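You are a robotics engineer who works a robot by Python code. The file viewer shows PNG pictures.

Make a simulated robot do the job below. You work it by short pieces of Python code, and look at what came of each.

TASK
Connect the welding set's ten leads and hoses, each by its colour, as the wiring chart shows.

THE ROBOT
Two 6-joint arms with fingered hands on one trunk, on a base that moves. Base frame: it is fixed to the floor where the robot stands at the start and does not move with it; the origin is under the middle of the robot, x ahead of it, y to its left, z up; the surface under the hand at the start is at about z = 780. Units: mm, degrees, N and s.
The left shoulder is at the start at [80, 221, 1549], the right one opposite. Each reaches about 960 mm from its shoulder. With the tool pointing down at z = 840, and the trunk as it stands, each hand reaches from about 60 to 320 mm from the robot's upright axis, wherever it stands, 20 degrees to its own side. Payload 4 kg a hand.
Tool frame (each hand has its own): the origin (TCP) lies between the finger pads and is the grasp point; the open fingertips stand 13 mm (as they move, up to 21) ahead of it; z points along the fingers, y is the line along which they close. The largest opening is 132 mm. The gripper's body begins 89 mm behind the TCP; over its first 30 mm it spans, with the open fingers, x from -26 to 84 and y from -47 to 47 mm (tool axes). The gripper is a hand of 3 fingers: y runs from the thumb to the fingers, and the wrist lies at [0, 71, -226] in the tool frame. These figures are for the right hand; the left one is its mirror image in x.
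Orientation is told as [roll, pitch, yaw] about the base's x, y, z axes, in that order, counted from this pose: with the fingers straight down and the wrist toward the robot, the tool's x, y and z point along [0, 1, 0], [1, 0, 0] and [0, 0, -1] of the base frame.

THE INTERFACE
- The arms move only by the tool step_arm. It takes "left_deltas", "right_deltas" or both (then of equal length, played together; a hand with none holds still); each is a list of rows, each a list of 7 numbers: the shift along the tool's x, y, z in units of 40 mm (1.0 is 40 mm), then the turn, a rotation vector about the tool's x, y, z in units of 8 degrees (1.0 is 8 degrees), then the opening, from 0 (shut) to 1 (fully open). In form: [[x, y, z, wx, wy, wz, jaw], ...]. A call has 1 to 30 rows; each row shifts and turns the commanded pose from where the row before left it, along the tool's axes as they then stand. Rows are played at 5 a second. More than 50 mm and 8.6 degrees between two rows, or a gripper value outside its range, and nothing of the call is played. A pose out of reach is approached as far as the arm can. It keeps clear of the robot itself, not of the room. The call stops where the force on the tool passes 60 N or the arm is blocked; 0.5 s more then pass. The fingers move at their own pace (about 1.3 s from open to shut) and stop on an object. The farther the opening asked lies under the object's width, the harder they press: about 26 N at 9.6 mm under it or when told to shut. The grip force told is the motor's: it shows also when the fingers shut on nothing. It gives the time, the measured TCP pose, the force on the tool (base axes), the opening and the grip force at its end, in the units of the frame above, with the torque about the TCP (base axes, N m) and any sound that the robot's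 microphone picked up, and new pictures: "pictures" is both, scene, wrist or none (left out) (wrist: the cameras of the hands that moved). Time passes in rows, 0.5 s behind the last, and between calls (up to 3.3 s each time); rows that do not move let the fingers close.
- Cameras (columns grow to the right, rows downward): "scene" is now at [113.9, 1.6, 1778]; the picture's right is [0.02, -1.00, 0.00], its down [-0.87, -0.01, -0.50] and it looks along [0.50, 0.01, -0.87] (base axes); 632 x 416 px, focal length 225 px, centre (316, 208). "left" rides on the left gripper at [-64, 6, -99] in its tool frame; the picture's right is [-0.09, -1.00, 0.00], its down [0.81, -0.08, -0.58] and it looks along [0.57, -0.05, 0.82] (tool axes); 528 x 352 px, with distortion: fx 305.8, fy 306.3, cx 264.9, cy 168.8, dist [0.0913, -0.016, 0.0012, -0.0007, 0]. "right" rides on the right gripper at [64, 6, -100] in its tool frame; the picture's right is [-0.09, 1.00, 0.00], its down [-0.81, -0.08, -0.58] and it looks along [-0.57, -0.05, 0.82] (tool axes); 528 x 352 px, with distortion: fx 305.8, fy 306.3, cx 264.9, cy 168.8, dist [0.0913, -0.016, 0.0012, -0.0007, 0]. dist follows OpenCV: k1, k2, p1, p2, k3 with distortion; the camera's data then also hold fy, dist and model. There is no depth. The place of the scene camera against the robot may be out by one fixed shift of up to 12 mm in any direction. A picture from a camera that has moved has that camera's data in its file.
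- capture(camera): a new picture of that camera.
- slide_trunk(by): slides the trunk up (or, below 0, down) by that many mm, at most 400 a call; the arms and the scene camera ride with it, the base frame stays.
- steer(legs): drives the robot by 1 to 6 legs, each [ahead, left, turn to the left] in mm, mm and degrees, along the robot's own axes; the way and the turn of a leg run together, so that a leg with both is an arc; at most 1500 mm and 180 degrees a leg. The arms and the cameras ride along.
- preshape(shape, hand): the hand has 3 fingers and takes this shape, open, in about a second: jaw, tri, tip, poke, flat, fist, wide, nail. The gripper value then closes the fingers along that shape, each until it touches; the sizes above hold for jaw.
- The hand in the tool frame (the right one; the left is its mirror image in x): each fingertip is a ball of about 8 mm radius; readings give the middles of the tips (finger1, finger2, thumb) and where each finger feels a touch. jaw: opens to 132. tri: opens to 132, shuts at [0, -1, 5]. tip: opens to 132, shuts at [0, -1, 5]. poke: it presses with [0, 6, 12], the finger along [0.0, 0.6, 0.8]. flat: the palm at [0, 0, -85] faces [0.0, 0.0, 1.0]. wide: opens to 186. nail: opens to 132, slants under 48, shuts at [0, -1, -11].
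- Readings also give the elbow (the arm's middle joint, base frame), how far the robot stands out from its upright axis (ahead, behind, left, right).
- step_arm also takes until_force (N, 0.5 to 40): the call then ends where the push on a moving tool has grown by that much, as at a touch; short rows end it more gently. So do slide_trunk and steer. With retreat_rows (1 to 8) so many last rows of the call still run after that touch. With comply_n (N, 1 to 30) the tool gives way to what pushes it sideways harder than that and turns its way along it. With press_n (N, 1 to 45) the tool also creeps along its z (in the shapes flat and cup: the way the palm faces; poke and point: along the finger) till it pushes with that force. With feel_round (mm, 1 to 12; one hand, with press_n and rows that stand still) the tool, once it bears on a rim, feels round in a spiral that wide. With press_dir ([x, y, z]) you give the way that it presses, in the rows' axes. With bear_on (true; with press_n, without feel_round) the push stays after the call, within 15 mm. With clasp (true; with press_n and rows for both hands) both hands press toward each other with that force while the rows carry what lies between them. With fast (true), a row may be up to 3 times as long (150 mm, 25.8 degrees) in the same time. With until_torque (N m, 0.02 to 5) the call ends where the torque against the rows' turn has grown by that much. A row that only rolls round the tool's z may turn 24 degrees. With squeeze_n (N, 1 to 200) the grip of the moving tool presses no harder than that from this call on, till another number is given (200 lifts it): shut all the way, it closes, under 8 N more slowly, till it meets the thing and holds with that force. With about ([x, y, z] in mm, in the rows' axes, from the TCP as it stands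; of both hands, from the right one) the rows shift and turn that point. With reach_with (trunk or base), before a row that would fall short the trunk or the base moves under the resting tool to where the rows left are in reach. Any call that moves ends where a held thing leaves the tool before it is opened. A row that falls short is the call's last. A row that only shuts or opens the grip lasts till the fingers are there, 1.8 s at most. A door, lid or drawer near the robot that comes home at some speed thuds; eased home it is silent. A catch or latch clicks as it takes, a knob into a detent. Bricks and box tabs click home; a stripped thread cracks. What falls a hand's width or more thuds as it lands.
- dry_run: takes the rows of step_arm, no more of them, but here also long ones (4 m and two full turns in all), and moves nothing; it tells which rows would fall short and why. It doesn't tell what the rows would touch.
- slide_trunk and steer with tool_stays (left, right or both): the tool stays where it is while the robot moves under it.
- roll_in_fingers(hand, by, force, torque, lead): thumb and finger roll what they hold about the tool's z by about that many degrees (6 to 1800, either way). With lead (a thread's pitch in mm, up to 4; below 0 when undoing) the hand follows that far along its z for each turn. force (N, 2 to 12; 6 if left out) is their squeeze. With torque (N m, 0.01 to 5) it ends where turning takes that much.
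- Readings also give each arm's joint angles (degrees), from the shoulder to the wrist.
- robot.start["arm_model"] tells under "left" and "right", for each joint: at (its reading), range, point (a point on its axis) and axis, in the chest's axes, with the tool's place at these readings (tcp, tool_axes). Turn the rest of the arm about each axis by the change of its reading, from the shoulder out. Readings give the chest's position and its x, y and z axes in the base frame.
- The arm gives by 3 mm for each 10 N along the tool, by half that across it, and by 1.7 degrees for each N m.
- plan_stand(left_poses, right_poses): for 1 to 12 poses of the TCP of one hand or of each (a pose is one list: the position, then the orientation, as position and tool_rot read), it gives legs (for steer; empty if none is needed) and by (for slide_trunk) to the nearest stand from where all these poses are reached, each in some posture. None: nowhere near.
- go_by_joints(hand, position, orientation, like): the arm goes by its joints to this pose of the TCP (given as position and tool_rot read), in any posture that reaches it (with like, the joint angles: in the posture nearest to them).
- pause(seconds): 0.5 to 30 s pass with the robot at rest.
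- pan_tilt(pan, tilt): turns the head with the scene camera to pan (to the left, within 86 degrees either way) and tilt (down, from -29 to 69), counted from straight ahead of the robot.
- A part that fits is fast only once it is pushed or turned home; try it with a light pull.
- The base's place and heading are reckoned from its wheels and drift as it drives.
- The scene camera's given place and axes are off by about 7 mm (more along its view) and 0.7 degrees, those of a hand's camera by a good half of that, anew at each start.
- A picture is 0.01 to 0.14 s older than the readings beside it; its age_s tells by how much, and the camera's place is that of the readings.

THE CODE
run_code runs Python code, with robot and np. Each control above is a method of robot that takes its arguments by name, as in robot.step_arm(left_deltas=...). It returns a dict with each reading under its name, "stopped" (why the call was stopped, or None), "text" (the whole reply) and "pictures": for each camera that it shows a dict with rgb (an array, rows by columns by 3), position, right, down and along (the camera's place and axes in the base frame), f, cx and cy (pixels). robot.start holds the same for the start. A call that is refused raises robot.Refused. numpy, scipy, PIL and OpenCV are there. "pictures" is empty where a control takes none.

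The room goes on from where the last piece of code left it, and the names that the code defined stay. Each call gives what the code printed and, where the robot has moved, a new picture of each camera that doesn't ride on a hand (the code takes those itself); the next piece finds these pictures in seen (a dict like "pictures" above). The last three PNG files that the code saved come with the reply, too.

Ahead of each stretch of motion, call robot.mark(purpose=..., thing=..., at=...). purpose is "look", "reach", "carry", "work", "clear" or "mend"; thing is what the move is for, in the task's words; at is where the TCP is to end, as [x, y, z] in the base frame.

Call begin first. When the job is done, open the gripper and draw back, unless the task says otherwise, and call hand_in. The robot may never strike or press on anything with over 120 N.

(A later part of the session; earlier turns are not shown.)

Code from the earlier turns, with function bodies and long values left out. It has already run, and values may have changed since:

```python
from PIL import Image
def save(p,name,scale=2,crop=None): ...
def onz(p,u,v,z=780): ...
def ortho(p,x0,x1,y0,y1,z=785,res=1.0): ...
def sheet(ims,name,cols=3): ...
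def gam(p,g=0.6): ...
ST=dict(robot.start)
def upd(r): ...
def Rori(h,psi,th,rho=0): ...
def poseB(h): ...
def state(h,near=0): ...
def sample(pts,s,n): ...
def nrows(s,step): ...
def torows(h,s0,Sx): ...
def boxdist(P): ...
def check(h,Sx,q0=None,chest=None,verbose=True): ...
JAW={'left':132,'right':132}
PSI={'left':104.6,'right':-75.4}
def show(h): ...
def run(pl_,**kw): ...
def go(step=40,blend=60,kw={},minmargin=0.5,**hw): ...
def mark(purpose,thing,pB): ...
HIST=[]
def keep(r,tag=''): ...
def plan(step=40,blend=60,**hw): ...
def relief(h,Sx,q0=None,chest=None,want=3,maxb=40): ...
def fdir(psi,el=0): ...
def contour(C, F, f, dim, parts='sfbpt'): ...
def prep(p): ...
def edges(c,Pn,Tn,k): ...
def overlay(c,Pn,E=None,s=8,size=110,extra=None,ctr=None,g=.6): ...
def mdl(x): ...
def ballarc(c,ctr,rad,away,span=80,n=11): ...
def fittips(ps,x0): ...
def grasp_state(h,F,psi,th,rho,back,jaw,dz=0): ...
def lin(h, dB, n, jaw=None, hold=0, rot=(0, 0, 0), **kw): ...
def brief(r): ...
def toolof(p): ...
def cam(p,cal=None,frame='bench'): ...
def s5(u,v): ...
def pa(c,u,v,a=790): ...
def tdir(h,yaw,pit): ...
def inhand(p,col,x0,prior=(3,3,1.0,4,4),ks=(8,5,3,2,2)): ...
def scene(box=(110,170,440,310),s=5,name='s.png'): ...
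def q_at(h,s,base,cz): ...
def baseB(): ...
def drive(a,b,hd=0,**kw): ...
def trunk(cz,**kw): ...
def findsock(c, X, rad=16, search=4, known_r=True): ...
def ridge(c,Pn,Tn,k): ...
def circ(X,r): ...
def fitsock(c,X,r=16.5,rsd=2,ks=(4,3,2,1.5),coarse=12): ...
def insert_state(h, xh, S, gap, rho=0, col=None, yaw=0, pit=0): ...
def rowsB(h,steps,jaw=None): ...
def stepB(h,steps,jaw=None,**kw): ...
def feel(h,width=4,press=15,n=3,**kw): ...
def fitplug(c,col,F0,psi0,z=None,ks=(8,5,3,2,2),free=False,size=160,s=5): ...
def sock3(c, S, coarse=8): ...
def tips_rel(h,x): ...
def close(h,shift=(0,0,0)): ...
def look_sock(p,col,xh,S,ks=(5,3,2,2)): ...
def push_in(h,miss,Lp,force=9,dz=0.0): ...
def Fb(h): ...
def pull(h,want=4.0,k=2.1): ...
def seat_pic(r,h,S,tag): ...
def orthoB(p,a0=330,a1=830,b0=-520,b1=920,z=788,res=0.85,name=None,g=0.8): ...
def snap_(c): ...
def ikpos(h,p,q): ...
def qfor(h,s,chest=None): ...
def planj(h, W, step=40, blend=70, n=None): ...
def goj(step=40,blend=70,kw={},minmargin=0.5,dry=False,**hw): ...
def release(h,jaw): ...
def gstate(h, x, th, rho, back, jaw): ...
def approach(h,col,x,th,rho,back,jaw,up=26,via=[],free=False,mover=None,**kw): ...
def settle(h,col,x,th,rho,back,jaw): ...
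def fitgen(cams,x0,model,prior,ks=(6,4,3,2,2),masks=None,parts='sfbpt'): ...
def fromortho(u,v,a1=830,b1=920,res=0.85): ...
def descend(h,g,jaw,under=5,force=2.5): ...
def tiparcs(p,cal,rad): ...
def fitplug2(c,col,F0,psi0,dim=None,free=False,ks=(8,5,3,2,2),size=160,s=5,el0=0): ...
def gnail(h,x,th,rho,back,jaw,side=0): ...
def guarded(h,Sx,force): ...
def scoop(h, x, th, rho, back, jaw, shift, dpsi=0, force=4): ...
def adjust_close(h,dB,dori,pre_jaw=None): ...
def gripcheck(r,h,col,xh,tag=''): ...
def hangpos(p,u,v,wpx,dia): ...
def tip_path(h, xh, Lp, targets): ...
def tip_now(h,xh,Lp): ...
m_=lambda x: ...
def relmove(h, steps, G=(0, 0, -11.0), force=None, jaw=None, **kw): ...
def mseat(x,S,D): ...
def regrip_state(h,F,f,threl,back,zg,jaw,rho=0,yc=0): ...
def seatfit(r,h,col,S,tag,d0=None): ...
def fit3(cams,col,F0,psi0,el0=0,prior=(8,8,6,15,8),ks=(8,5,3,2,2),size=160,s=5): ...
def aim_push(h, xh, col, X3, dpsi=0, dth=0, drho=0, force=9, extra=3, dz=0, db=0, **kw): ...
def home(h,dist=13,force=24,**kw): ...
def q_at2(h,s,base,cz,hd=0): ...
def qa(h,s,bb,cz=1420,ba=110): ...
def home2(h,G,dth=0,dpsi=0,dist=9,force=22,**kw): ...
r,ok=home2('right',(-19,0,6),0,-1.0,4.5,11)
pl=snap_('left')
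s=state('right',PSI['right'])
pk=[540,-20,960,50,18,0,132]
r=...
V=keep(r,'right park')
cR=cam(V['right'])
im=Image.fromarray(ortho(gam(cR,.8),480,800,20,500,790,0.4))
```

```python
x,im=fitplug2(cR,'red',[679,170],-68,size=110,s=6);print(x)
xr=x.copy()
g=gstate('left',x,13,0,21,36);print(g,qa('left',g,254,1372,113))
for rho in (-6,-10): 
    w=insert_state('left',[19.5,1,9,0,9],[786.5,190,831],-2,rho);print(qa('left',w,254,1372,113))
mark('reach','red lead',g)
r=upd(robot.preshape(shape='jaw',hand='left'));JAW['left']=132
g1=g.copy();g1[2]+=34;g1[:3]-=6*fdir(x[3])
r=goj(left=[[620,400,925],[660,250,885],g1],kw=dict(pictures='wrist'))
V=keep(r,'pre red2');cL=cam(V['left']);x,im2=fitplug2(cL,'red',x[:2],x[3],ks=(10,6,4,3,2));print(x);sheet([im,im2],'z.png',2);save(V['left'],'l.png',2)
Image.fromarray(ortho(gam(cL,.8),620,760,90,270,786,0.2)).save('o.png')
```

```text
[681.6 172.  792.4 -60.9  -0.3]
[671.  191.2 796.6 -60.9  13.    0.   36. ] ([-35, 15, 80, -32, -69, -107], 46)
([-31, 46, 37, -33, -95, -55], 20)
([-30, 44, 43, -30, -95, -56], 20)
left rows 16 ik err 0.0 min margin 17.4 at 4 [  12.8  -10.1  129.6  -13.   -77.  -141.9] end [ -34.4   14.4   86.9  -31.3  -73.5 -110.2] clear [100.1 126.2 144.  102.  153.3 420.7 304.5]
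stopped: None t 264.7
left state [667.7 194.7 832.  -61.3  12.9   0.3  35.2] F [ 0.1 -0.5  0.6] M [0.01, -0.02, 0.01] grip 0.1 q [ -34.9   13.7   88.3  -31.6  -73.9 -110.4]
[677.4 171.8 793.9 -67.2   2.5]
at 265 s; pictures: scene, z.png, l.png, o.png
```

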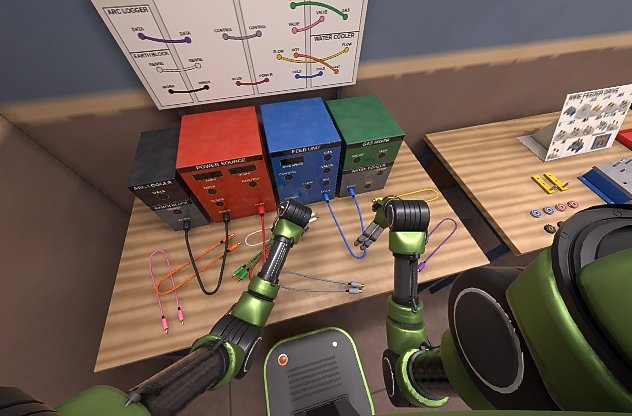

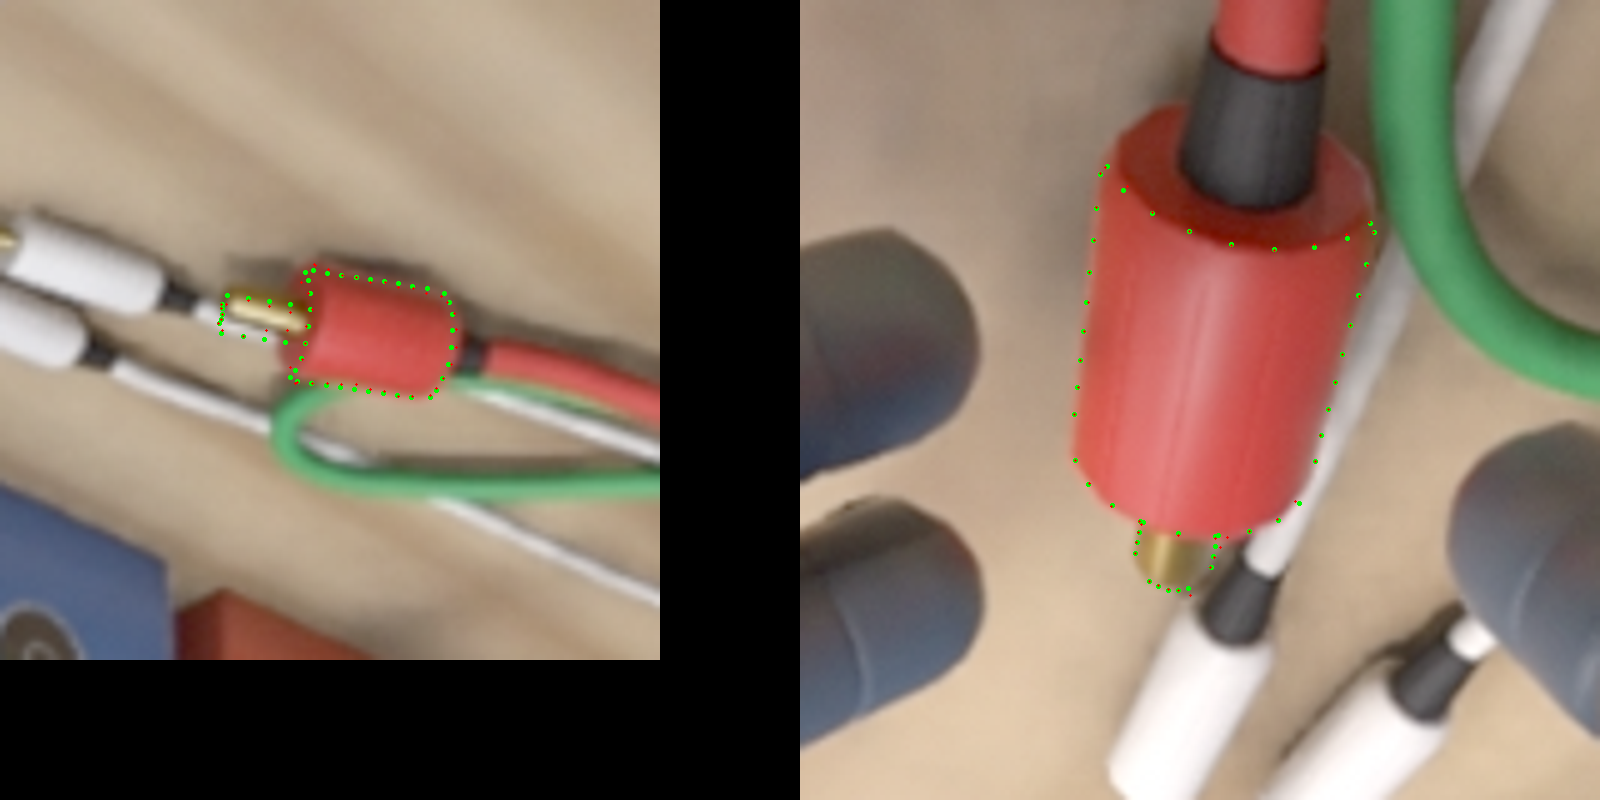

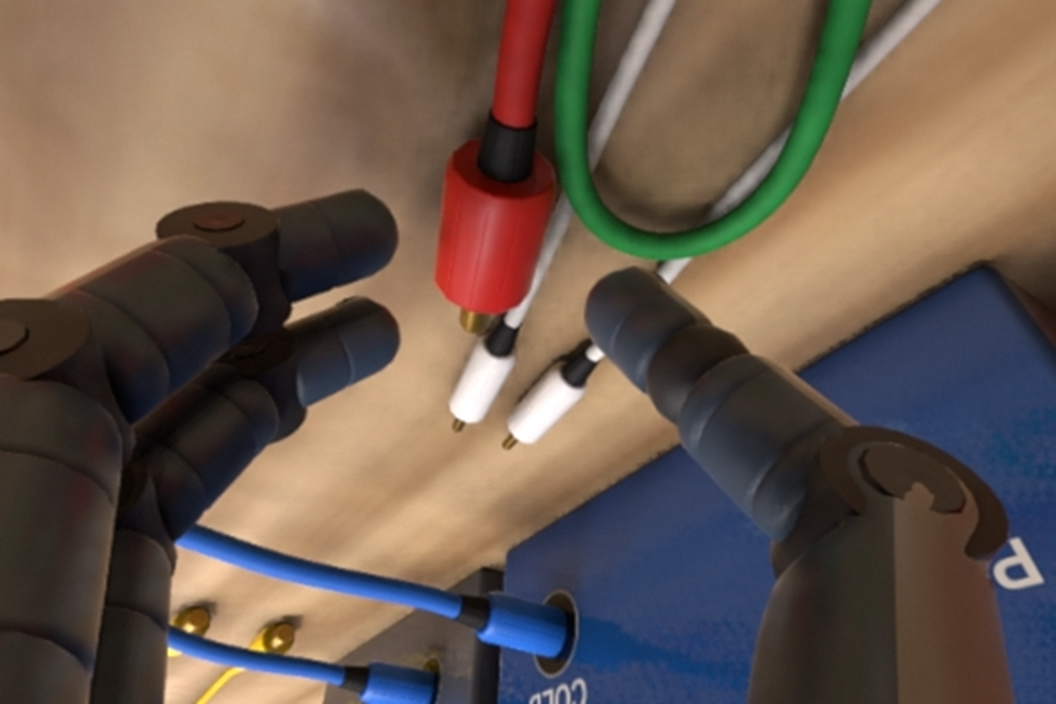

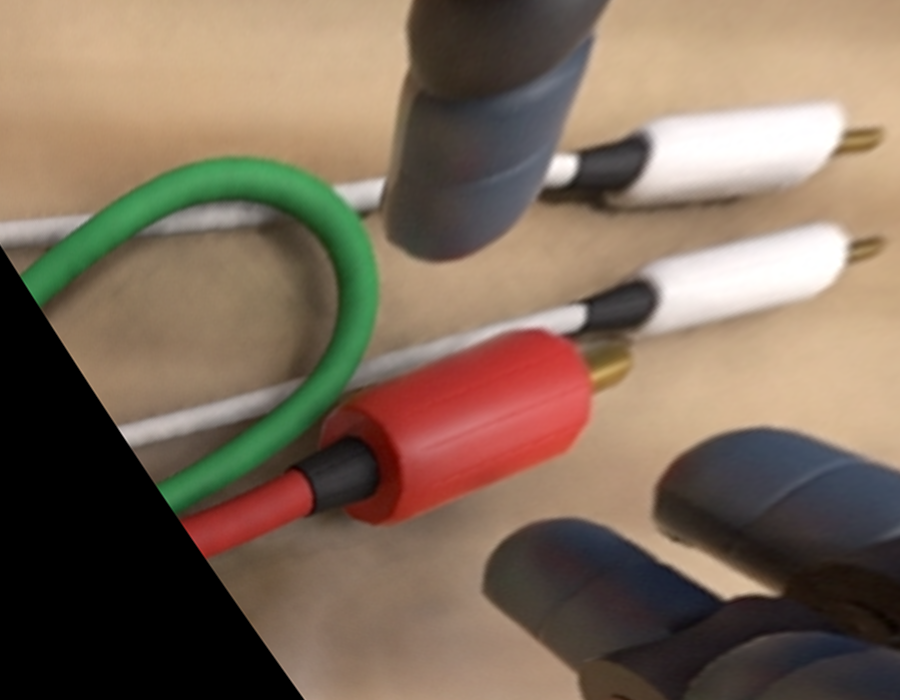

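```python
def scoopj(h,x,th,rho,back,jaw,shift,dpsi=0,force=4,r0=12.6,up=9):
    sg=np.sign(shift);off=sg*(jaw/2+8.5-(r0+8.5));yv=Rori(h,x[3],th,rho)[:,1]*[1,1,0]
    g0=gstate(h,x,th,rho,back,jaw);g0[:3]+=off*yv
    xe=np.array(x[:4],float);xe[:3]+=shift*yv;xe[3]+=dpsi
    g1=gstate(h,xe,th,rho,back,jaw);g1[:3]+=(off-sg*1.0)*yv
    s=state(h,PSI[h]);s[6]=JAW[h];a=g0.copy();a[2]+=up;b=g1.copy();b[2]+=3.5
    n1=max(2,int(np.ceil(np.linalg.norm(a[:3]-s[:3])/4.8)));n2=max(2,int(np.ceil(abs(shift)/4)))
    Sx=[s+(a-s)*i/n1 for i in range(1,n1+1)]+[a+(b-a)*np.array([t,t,t*t,t,t,t,t]) for t in np.arange(1,n2+1)/n2]+[b-[0,0,1.3*k,0,0,0,0] for k in range(1,7)]
    return guarded(h,Sx,force),xe
r,xe=scoopj('left',x,15,0,20,34,14,dpsi=-4,force=3.5)
c=cam(keep(r,'at red2')['left']);x3,im=fitplug2(c,'red',xe[:2],xe[3],ks=(12,8,5,3,2),el0=1.5);print(x3);tips_rel('left',x3);sheet([im],'z.png',1);save(HIST[-1],'l.png',2)
```

```text
stopped: stopped in row 11 (left hand): the force on the tool changed by as much as was asked; the commanded pose now lies on the row's line, as far along as the tool got t 267.4
   stopped in row 11 (left hand): the force on the tool changed by as much as was asked; the commanded pose now lies on the row's line, as far along as the tool got
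left state [658.1 185.6 804.3 -69.4  14.9   0.1  33.4] F [ 0.1 -0.2  1.6] M [0.02, -0.04, 0.01] grip 0.0 q [ -34.3   11.3   86.6  -27.3  -64.9 -115.2]
   touch None
[669.8 169.8 797.4 -69.6   8.6]
   along -29.1 side -31.9 up -0.9
   along -5.2 side -30.6 up 4.3
   along -18.2 side 20.3 up 3.6
at 267 s; pictures: scene, z.png, l.png
```

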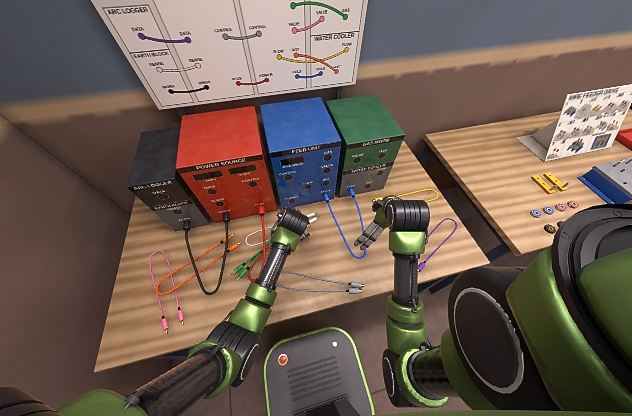

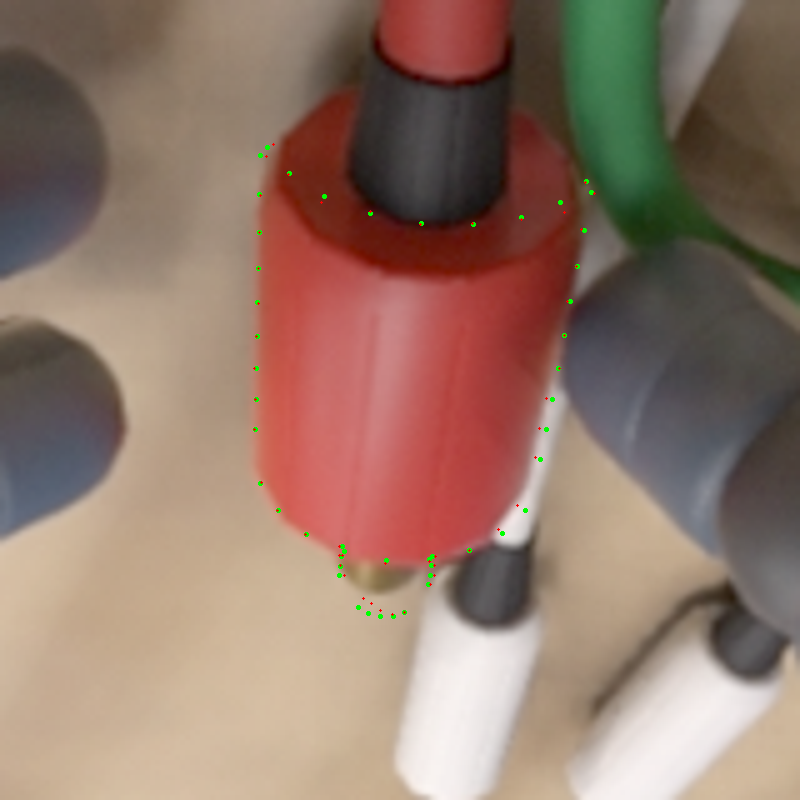

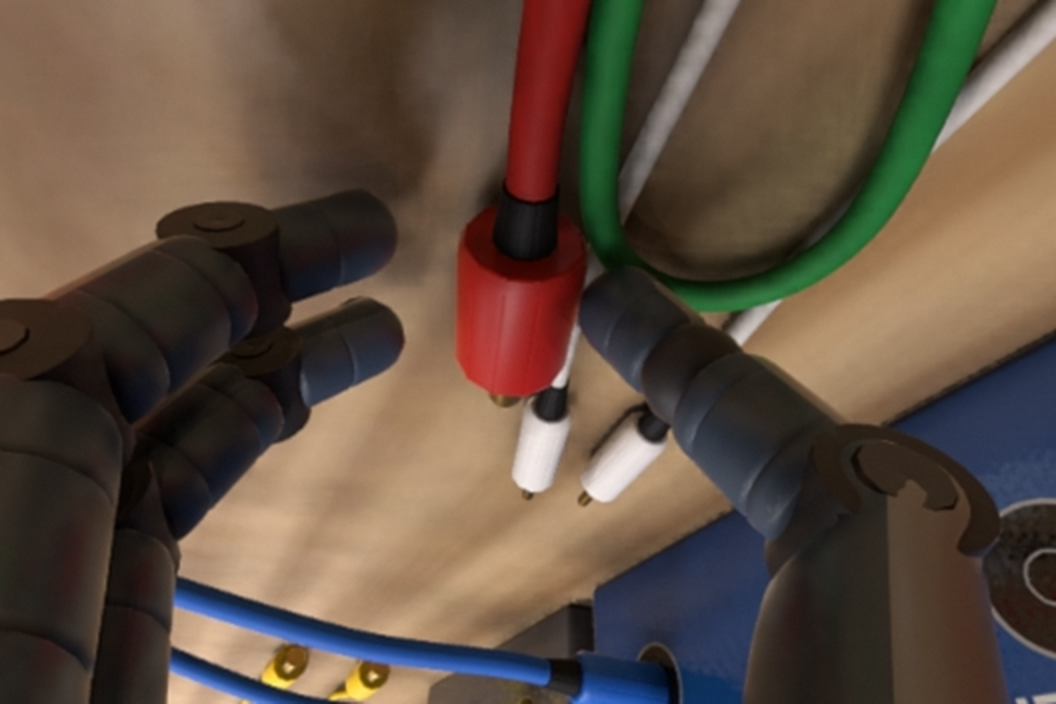

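```python
print('rear top',onz(c,262,141,805),'front top',onz(c,253,198,805.5))
for uv in [(300,90),(303,120),(312,133),(345,146),(380,143)]: print('green',onz(c,*uv,790))
for uv in [(315,95),(288,172),(282,188)]: print('white',onz(c,*uv,783))
Ft=onz(c,253,198,805.5)
x3,im=fitplug2(c,'red',Ft[:2],-69.5,ks=(4,3,2,2),el0=0.5);print(x3);tips_rel('left',x3);sheet([im],'z.png',1)
p_,Rt=poseB('left');print([p_+Rt@np.array(t) for t in ST['left_fingertips']])
```

```text
rear top [659.7 197.7 805. ] front top [671.2 164.4 805.5]
green [667.  213.3 790. ]
green [675.2 201.8 790. ]
green [682.1 197.5 790. ]
green [698.7 197.4 790. ]
green [710.4 205.3 790. ]
white [676.3 209.7 783. ]
white [690.  163.6 783. ]
white [693.8 150.1 783. ]
[670.8 166.  793.9 -70.3   2.6]
   along -32.7 side -31.9 up 2.6
   along -8.7 side -30.4 up 7.7
   along -22.3 side 20.3 up 7.1
[array([629.7, 186. , 796.5]), array([639.3, 164. , 801.7]), array([682.4, 193.9, 801. ])]
at 267 s; pictures: z.png
```

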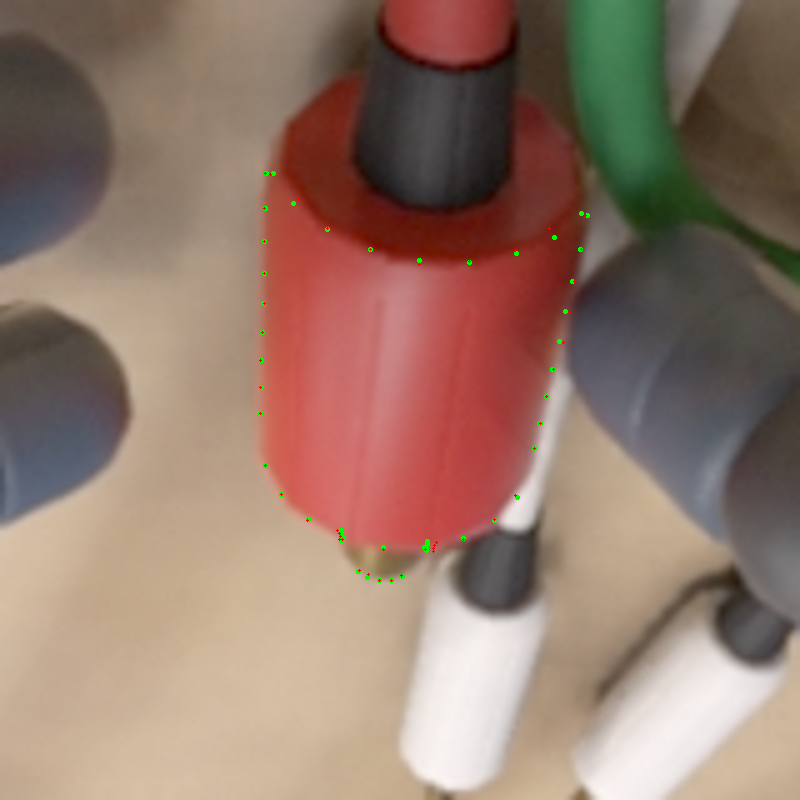

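```python
fv=fdir(-70);yv=Rori('left',-70,0,0)[:,1]*[1,1,0]
L=lambda f,y,z:list(f*fv+y*yv+[0,0,z])+[0,0,0]
mark('mend','red lead',gstate('left',x3,15,0,20,30))
st=[L(4.5,-1,1),L(4.5,-1,-1)]+[L(0.3,0,-2.3)]*3+[L(-3.4,-0.8,0)]*2
r=relmove('left',st,force=4)
c=cam(keep(r,'at red2')['left']);x4,im=fitplug2(c,'red',x3[:2],x3[3],ks=(5,4,3,2),el0=1.5);print(x4);tips_rel('left',x4)
p_,Rt=poseB('left');T=np.array([p_+Rt@np.array(t) for t in ST['left_fingertips']]);print(T)
ims=[im]
if T[2,2]<795.6 and not r['stopped']:
    r=stepB('left',[list(-2.0*yv),[0,0,0],[0,0,0]],jaw=0,pictures='wrist')
    xh,im=gripcheck(r,'left','red',[19.5,1,8,0,12],'red2 closed');ims.append(im)
sheet(ims,'z.png',2);save(HIST[-1],'l.png',2)
```

```text
stopped: stopped in row 6 (left hand): the force on the tool changed by as much as was asked; the commanded pose now lies on the row's line, as far along as the tool got t 269.1
   stopped in row 6 (left hand): the force on the tool changed by as much as was asked; the commanded pose now lies on the row's line, as far along as the tool got
left state [663.6 178.4 803.2 -69.3  14.9   0.1  34.9] F [-1.6  0.   2.6] M [-0.01, -0.02, -0.02] grip 0.1 q [ -34.8   12.8   84.5  -27.8  -64.5 -114.3]
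   touch None tips [[-12.0, 26.4, 4.8], [12.5, 25.2, 6.0], [-0.1, -25.7, 3.4]] front 725.4
[672.  163.7 794.2 -70.6   3.1]
   along -26.4 side -29.6 up 1.2
   along -2.5 side -27.8 up 6.3
   along -16.5 side 22.8 up 5.7
[[635.3 178.8 795.4]
 [644.9 156.8 800.6]
 [688.  186.8 799.9]]
at 269 s; pictures: scene, z.png, l.png
```

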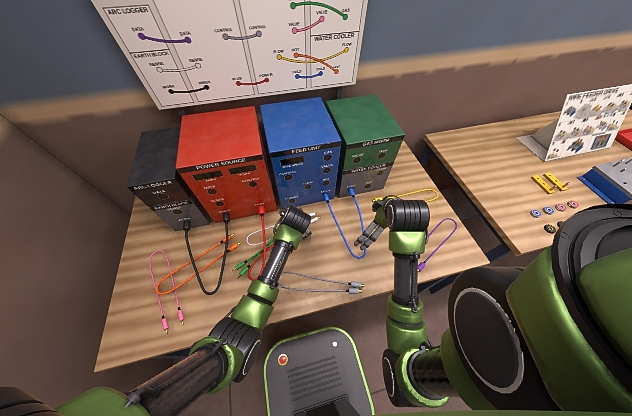

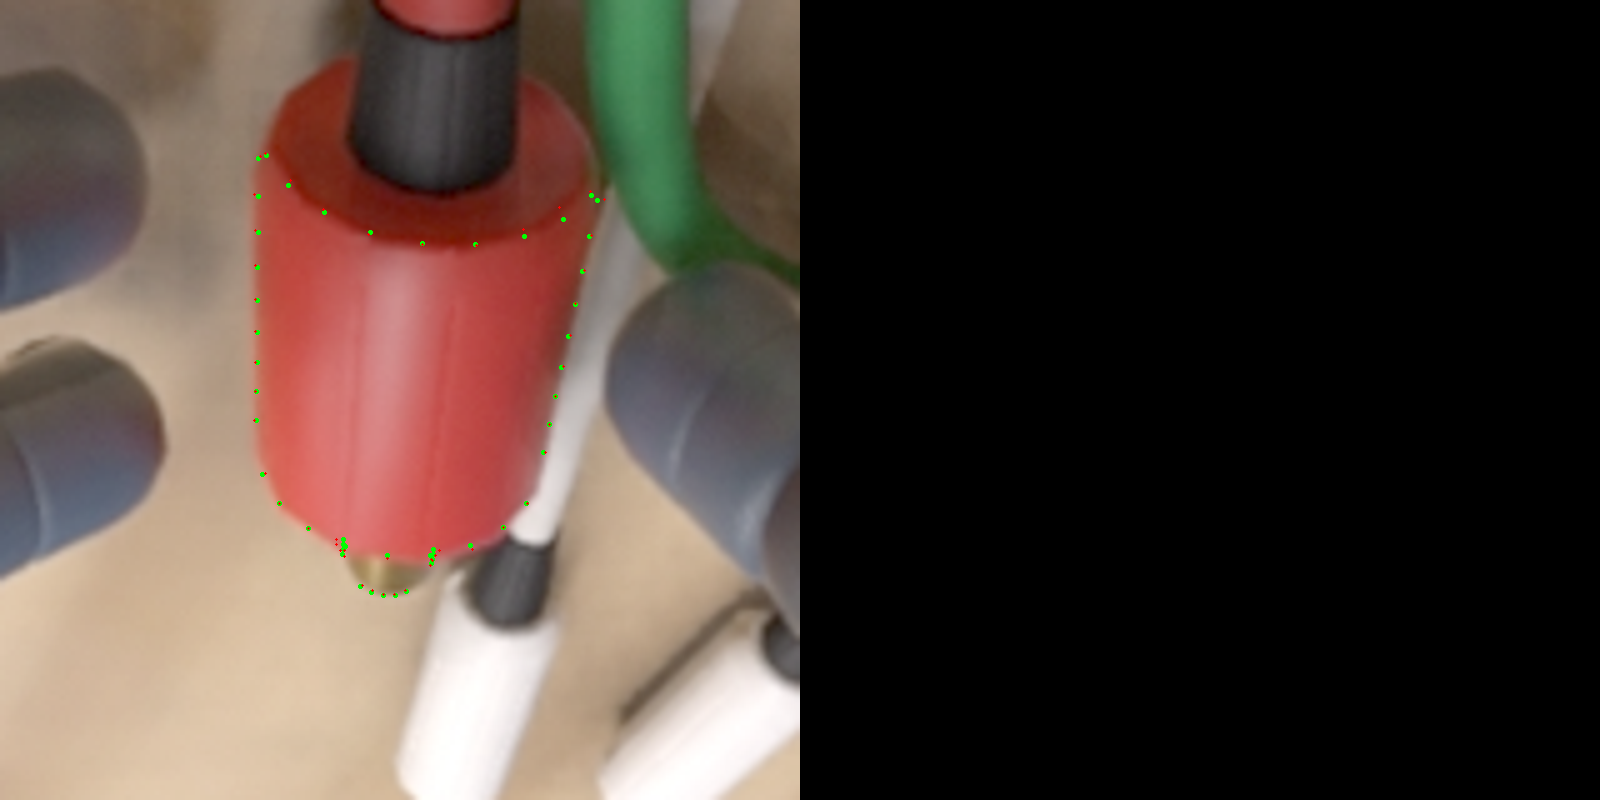

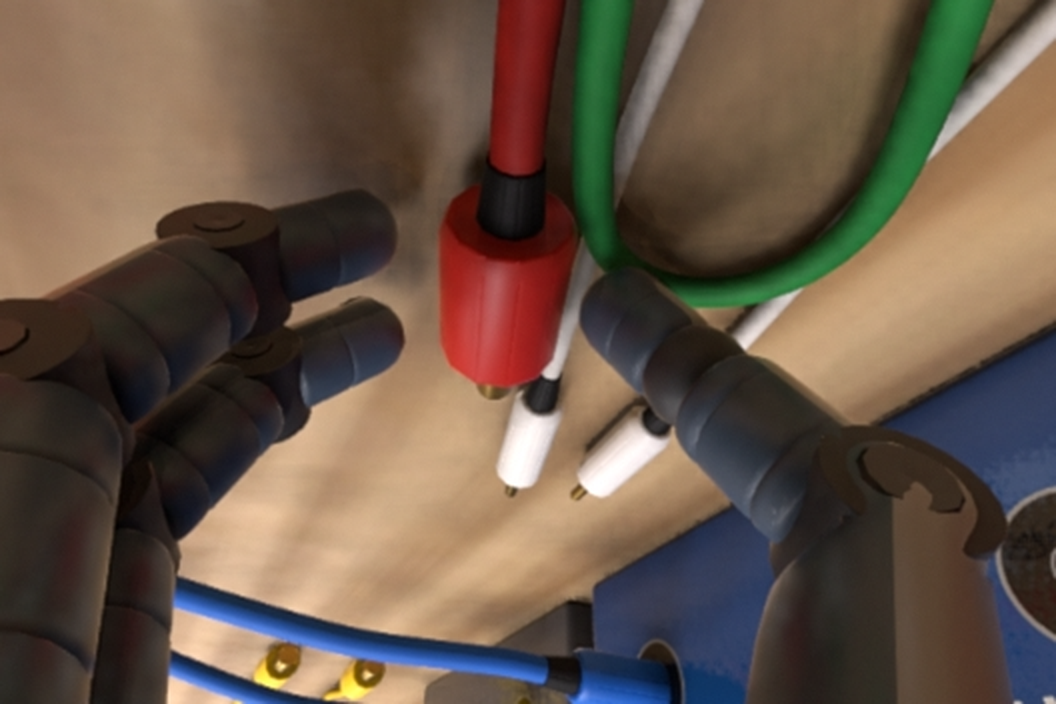

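```python
st=[list(-1.9*fv-1.0*yv+[0,0,0.6])+[0,0,4.4]]*2
r=relmove('left',st,G=(0,-25.7,3.4),force=4)
c=cam(keep(r,'at red2')['left']);x4,im=fitplug2(c,'red',x4[:2],x4[3],ks=(5,4,3,2),el0=2.5);print(x4);tips_rel('left',x4)
p_,Rt=poseB('left');T=np.array([p_+Rt@np.array(t) for t in ST['left_fingertips']]);print(T)
ims=[im]
if (T[0,2]+T[1,2])/4+T[2,2]/2<796.8:
    r=stepB('left',[[0,0,0],[0,0,0],[0,0,0]],jaw=0,pictures='wrist')
    xh,im=gripcheck(r,'left','red',[19.5,1,8,0,12],'red2 closed');ims.append(im)
sheet(ims,'z.png',2);save(HIST[-1],'l.png',2)
```

```text
stopped: stopped in row 2 (left hand): the force on the tool changed by as much as was asked; the commanded pose now lies on the row's line, as far along as the tool got t 270.6
   stopped in row 2 (left hand): the force on the tool changed by as much as was asked; the commanded pose now lies on the row's line, as far along as the tool got
left state [664.  183.1 802.1 -69.3  15.    8.9  33. ] F [-1.   0.5  2.3] M [0.04, 0.05, 0.02] grip 0.0 q [ -37.8    9.7   86.1  -38.1  -60.5 -108.4]
   touch [[-16.4, 24.1, 14.1], None, None] tips [[-12.0, 25.0, 5.5], [12.5, 25.2, 6.0], [0.4, -27.5, 4.3]] front 719.4
[672.8 163.3 794.9 -71.    4.2]
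   along -31.0 side -25.6 up -5.0
   along -7.2 side -26.0 up 0.8
   along -20.9 side 25.9 up 7.5
[[638.5 184.3 789.9]
 [645.9 161.7 795.7]
 [690.5 191.5 802.4]]
at 271 s; pictures: scene, z.png, l.png
```

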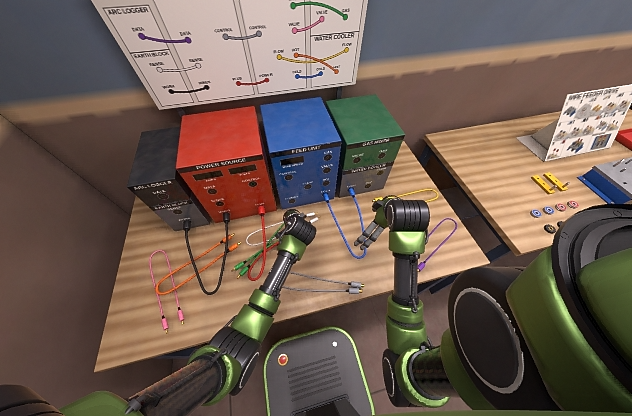

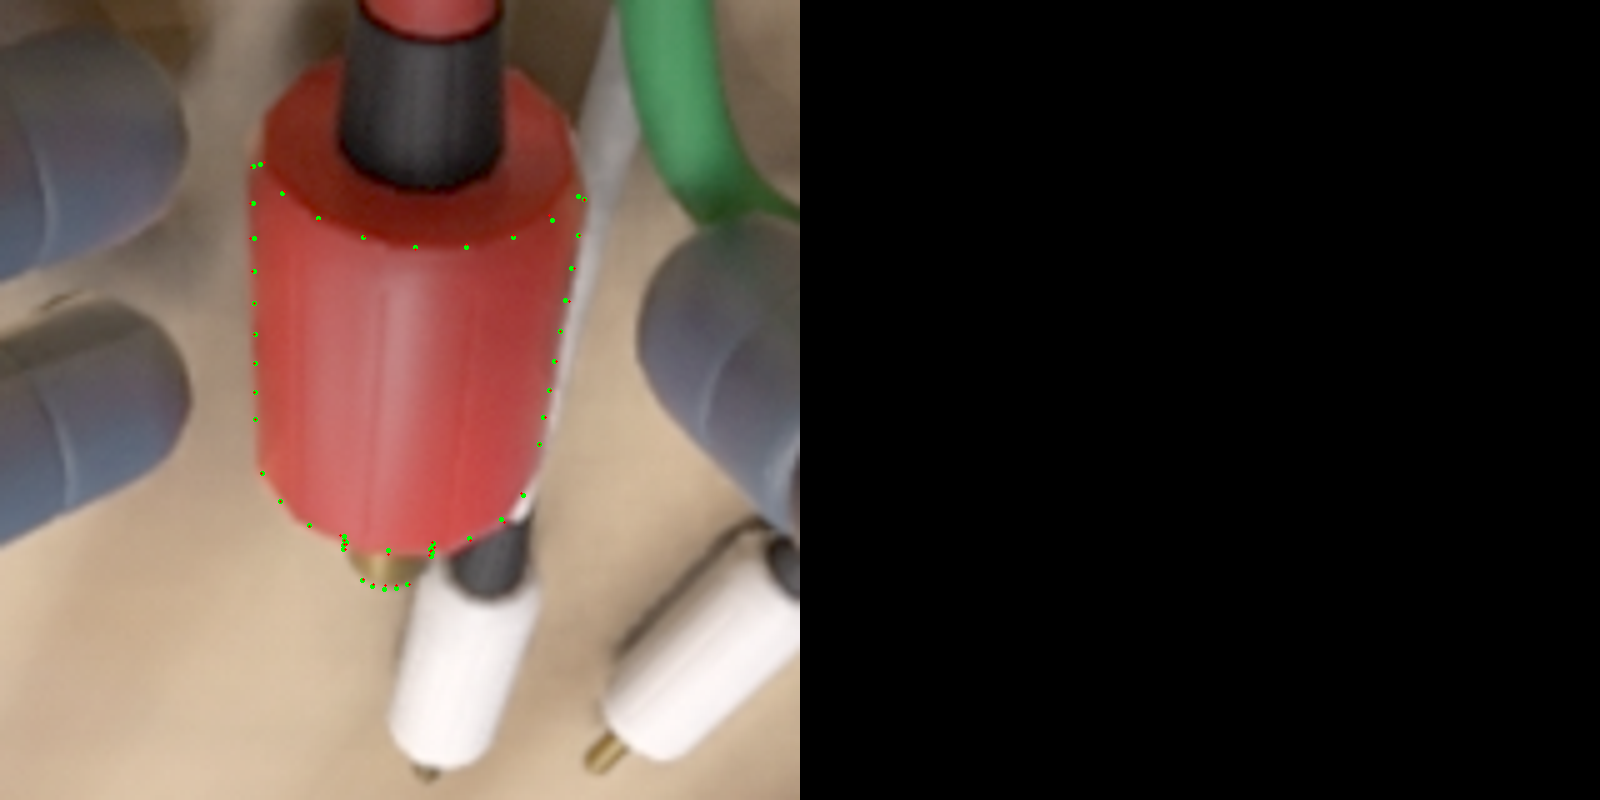

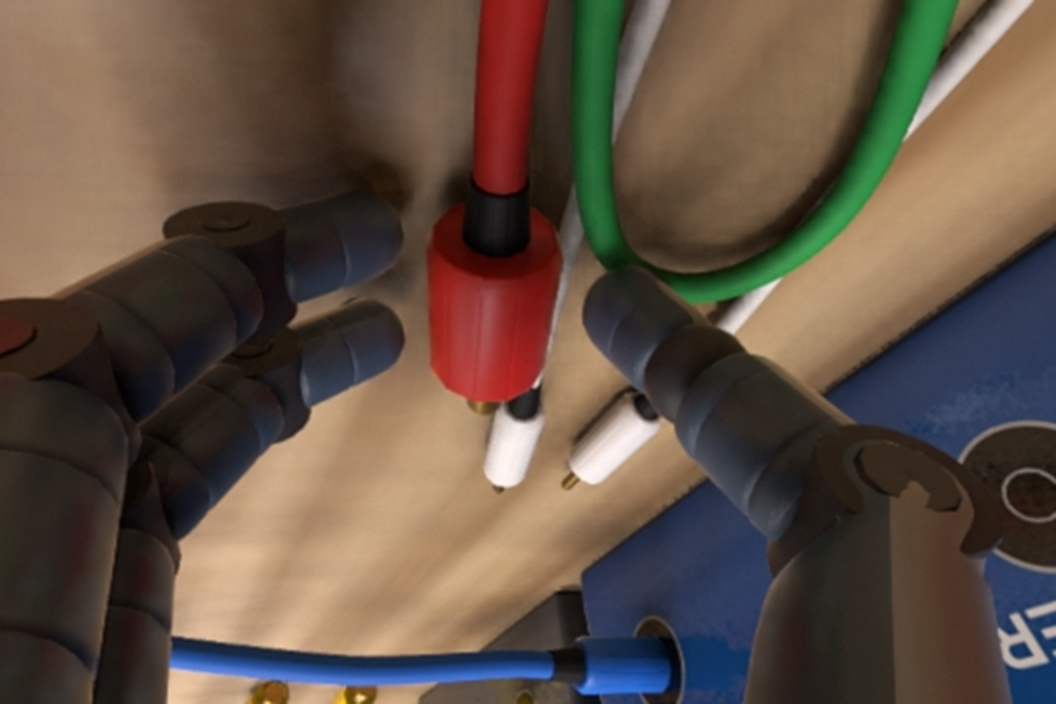

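```python
def dens(s,W,d=4.5,da=3.0):
    out=[];a=np.array(s,float)
    for w in W:
        w=np.array(w,float);n=max(1,int(np.ceil(max(np.linalg.norm(w[:3]-a[:3])/d,np.abs(w[3:6]-a[3:6]).max()/da))))
        out+=[a+(w-a)*i/n for i in range(1,n+1)];a=w
    return out
s=state('left',PSI['left']);s[6]=JAW['left']
xg=x4.copy();xg[2]=793.3
g=gstate('left',xg,15,0,20.5,34);fv=fdir(xg[3]);D=lambda f,z:np.r_[f*fv+[0,0,z],0,0,0,0]
W=[s+D(0,5),g+D(14,11),g+D(14,1.0),g+D(-0.5,1.0)]
r=guarded('left',dens(s,W),4)
c=cam(keep(r,'at red2')['left']);x5,im=fitplug2(c,'red',x4[:2],x4[3],ks=(6,4,3,2),el0=2.5);print(x5);tips_rel('left',x5)
p_,Rt=poseB('left');T=np.array([p_+Rt@np.array(t) for t in ST['left_fingertips']]);print(T)
ims=[im]
if (T[0,2]+T[1,2])/4+T[2,2]/2<795.5 and not r['stopped']:
    r=stepB('left',[[0,0,-0.5],[0,0,0],[0,0,0]],jaw=0,pictures='wrist')
    xh,im=gripcheck(r,'left','red',[19.5,1,8,0,12],'red2 closed');ims.append(im)
sheet(ims,'z.png',2);save(HIST[-1],'l.png',2)
```

```text
stopped: None t 274.1
left state [666.7 184.6 797.4 -70.9  15.4  -0.3  33.8] F [ 0.9 -0.5  1.7] M [0.03, 0.01, 0.02] grip 0.0 q [ -33.6   12.7   83.7  -25.9  -62.5 -116.5]
   touch [[-16.5, 23.8, 13.6], None, None]
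[672.5 164.7 794.8 -69.5   4. ]
   along -31.5 side -21.8 up -4.7
   along -7.6 side -24.0 up 0.3
   along -18.5 side 29.0 up -1.6
[[641.1 186.6 790. ]
 [647.3 163.5 795.1]
 [693.2 192.2 793.2]]
stopped: None t 275.4
left state [666.5 182.8 798.6 -70.9  15.1  -0.4  19.6] F [-2.7 -0.5  4.2] M [0.03, 0.14, -0.01] grip 25.7 q [ -33.5   12.7   83.8  -25.8  -62.6 -116.7]
   touch [[-11.4, 14.9, 8.5], [10.9, 14.5, 4.9], [-0.3, -11.4, 4.1]]
   inhand [18.8 -0.1  7.5 -2.6 11.6] axis beyond tips [-3.1, 0.9, -0.1] tips [[-11.7, 19.0, 4.3], [11.9, 19.8, 4.9], [-0.2, -17.1, 3.8]] touch [[-11.4, 14.9, 8.5], [10.9, 14.5, 4.9], [-0.3, -11.4, 4.1]]
at 275 s; pictures: scene, z.png, l.png
```

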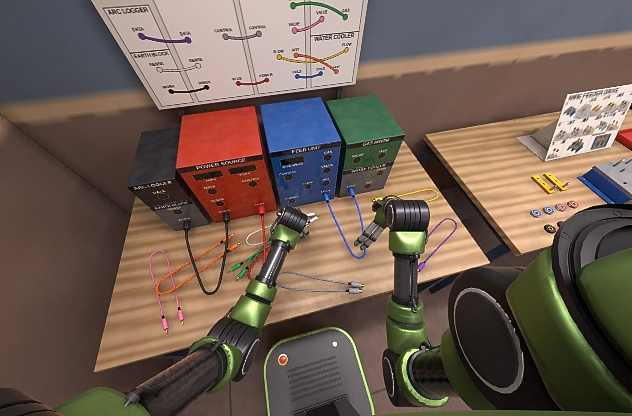

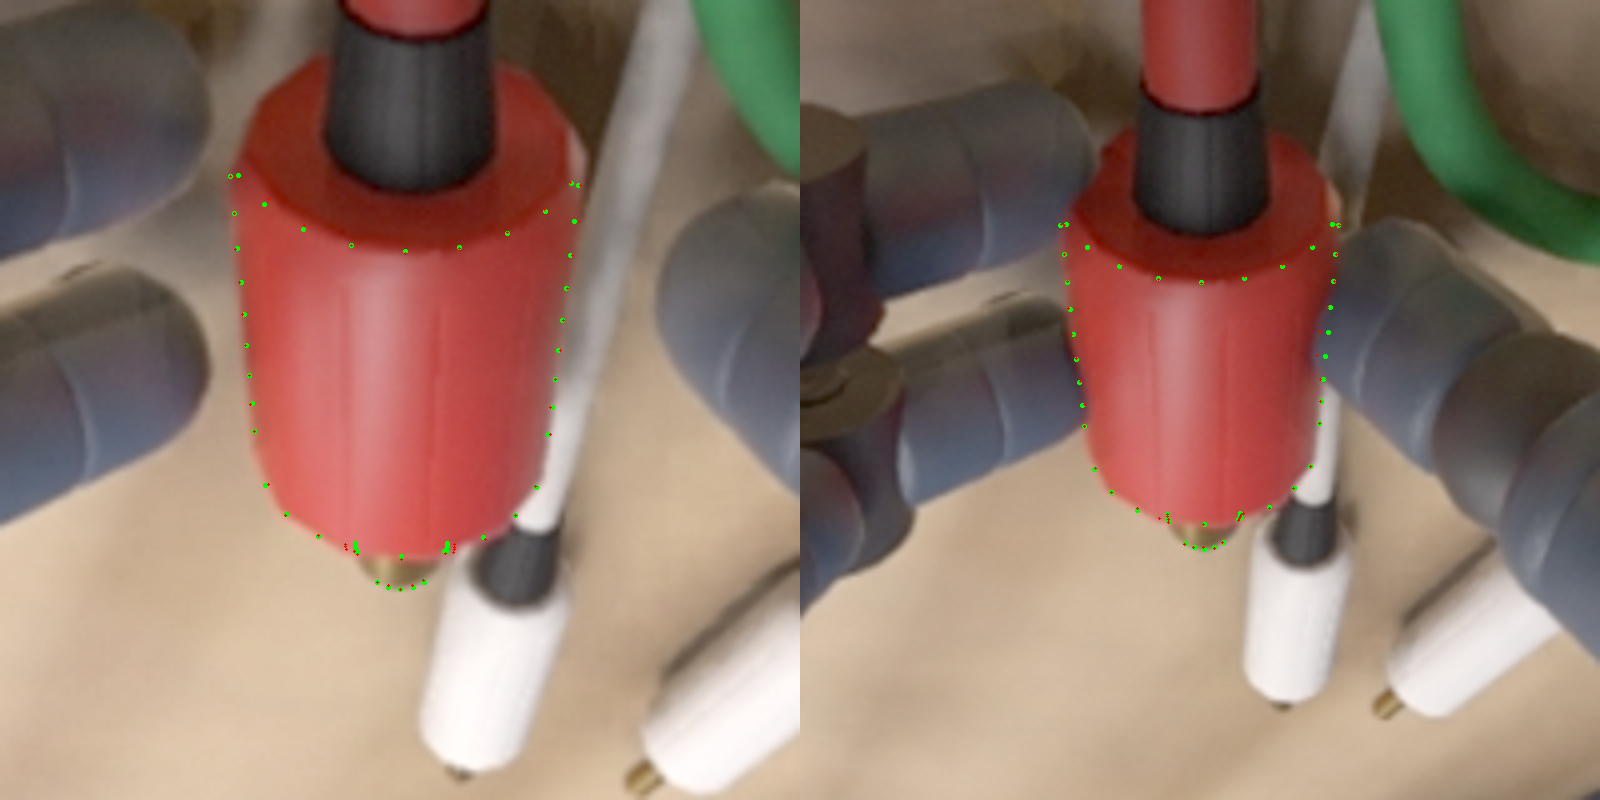

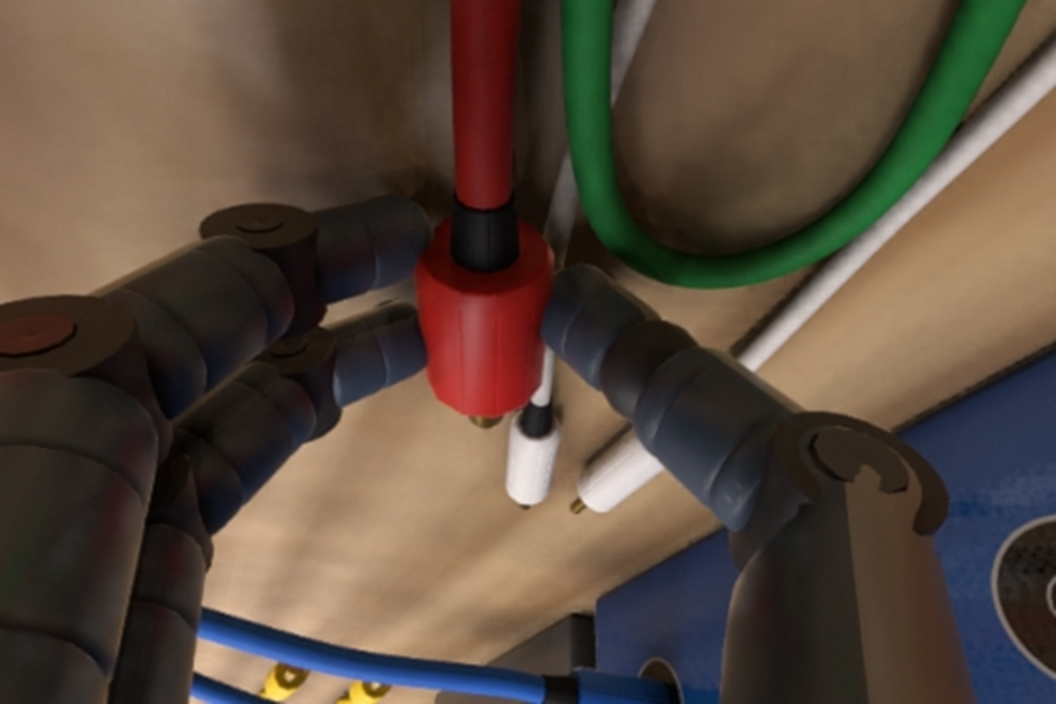

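```python
S=np.array([786.0,190,830.8])
gi=insert_state('left',xh,S,17.5+14,-7,pit=0.5);print(gi)
s=state('left',PSI['left'])
mark('carry','red lead',insert_state('left',xh,S,0,-7))
W=[[s[0]+2,s[1]-3,s[2]+30,s[3]+4,15,0,0],[690,180,842,-25,14,-4,0],gi]
r=go(step=22,blend=30,left=W,kw=dict(pictures='wrist'))
V=keep(r,'red2 pre');xh,X3,tip,f=look_sock(V['left'],'red',xh,S,ks=(8,5,3,2,2));save(V['left'],'l.png',2);print(r['left_touch'],ST['left_fingertips'])
```

```text
[734.6 191.2 834.   -2.7  12.4  -7.    0. ]
left rows 20 ik err 0.0 min margin 15.8 at 19 [-33.1  35.1  56.5 -34.1 -99.2 -57.6] end [-33.1  35.1  56.5 -34.1 -99.2 -57.6] clear [ 45.6  51.4 115.2  35.4  51.  322.9 204.4]
stopped: None t 280.0
left state [734.4 191.7 833.4  -3.   12.7  -6.8  19.5] F [ 0.4  0.8 -0.5] M [0.02, -0.03, -0.06] grip 25.8 q [-33.6  33.9  58.7 -34.7 -99.9 -57.7]
inhand [20.1  0.6  7.6 -1.9  9.1] | socket [786.  193.5 830.3] by size [785.5 193.6 830.7] good 0.83 | tip [773.  189.2 830.6] dir [-0.7  3.3] | miss [13.   4.3 -0.2] [12.5  4.4  0.1]
[[-9.1, 15.0, 6.0], [10.6, 14.0, 5.1], [-0.6, -10.4, 4.0]] [[-11.7, 19.0, 4.3], [11.5, 18.3, 5.9], [0.7, -15.9, 2.4]]
at 280 s; pictures: scene, z.png, l.png
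```

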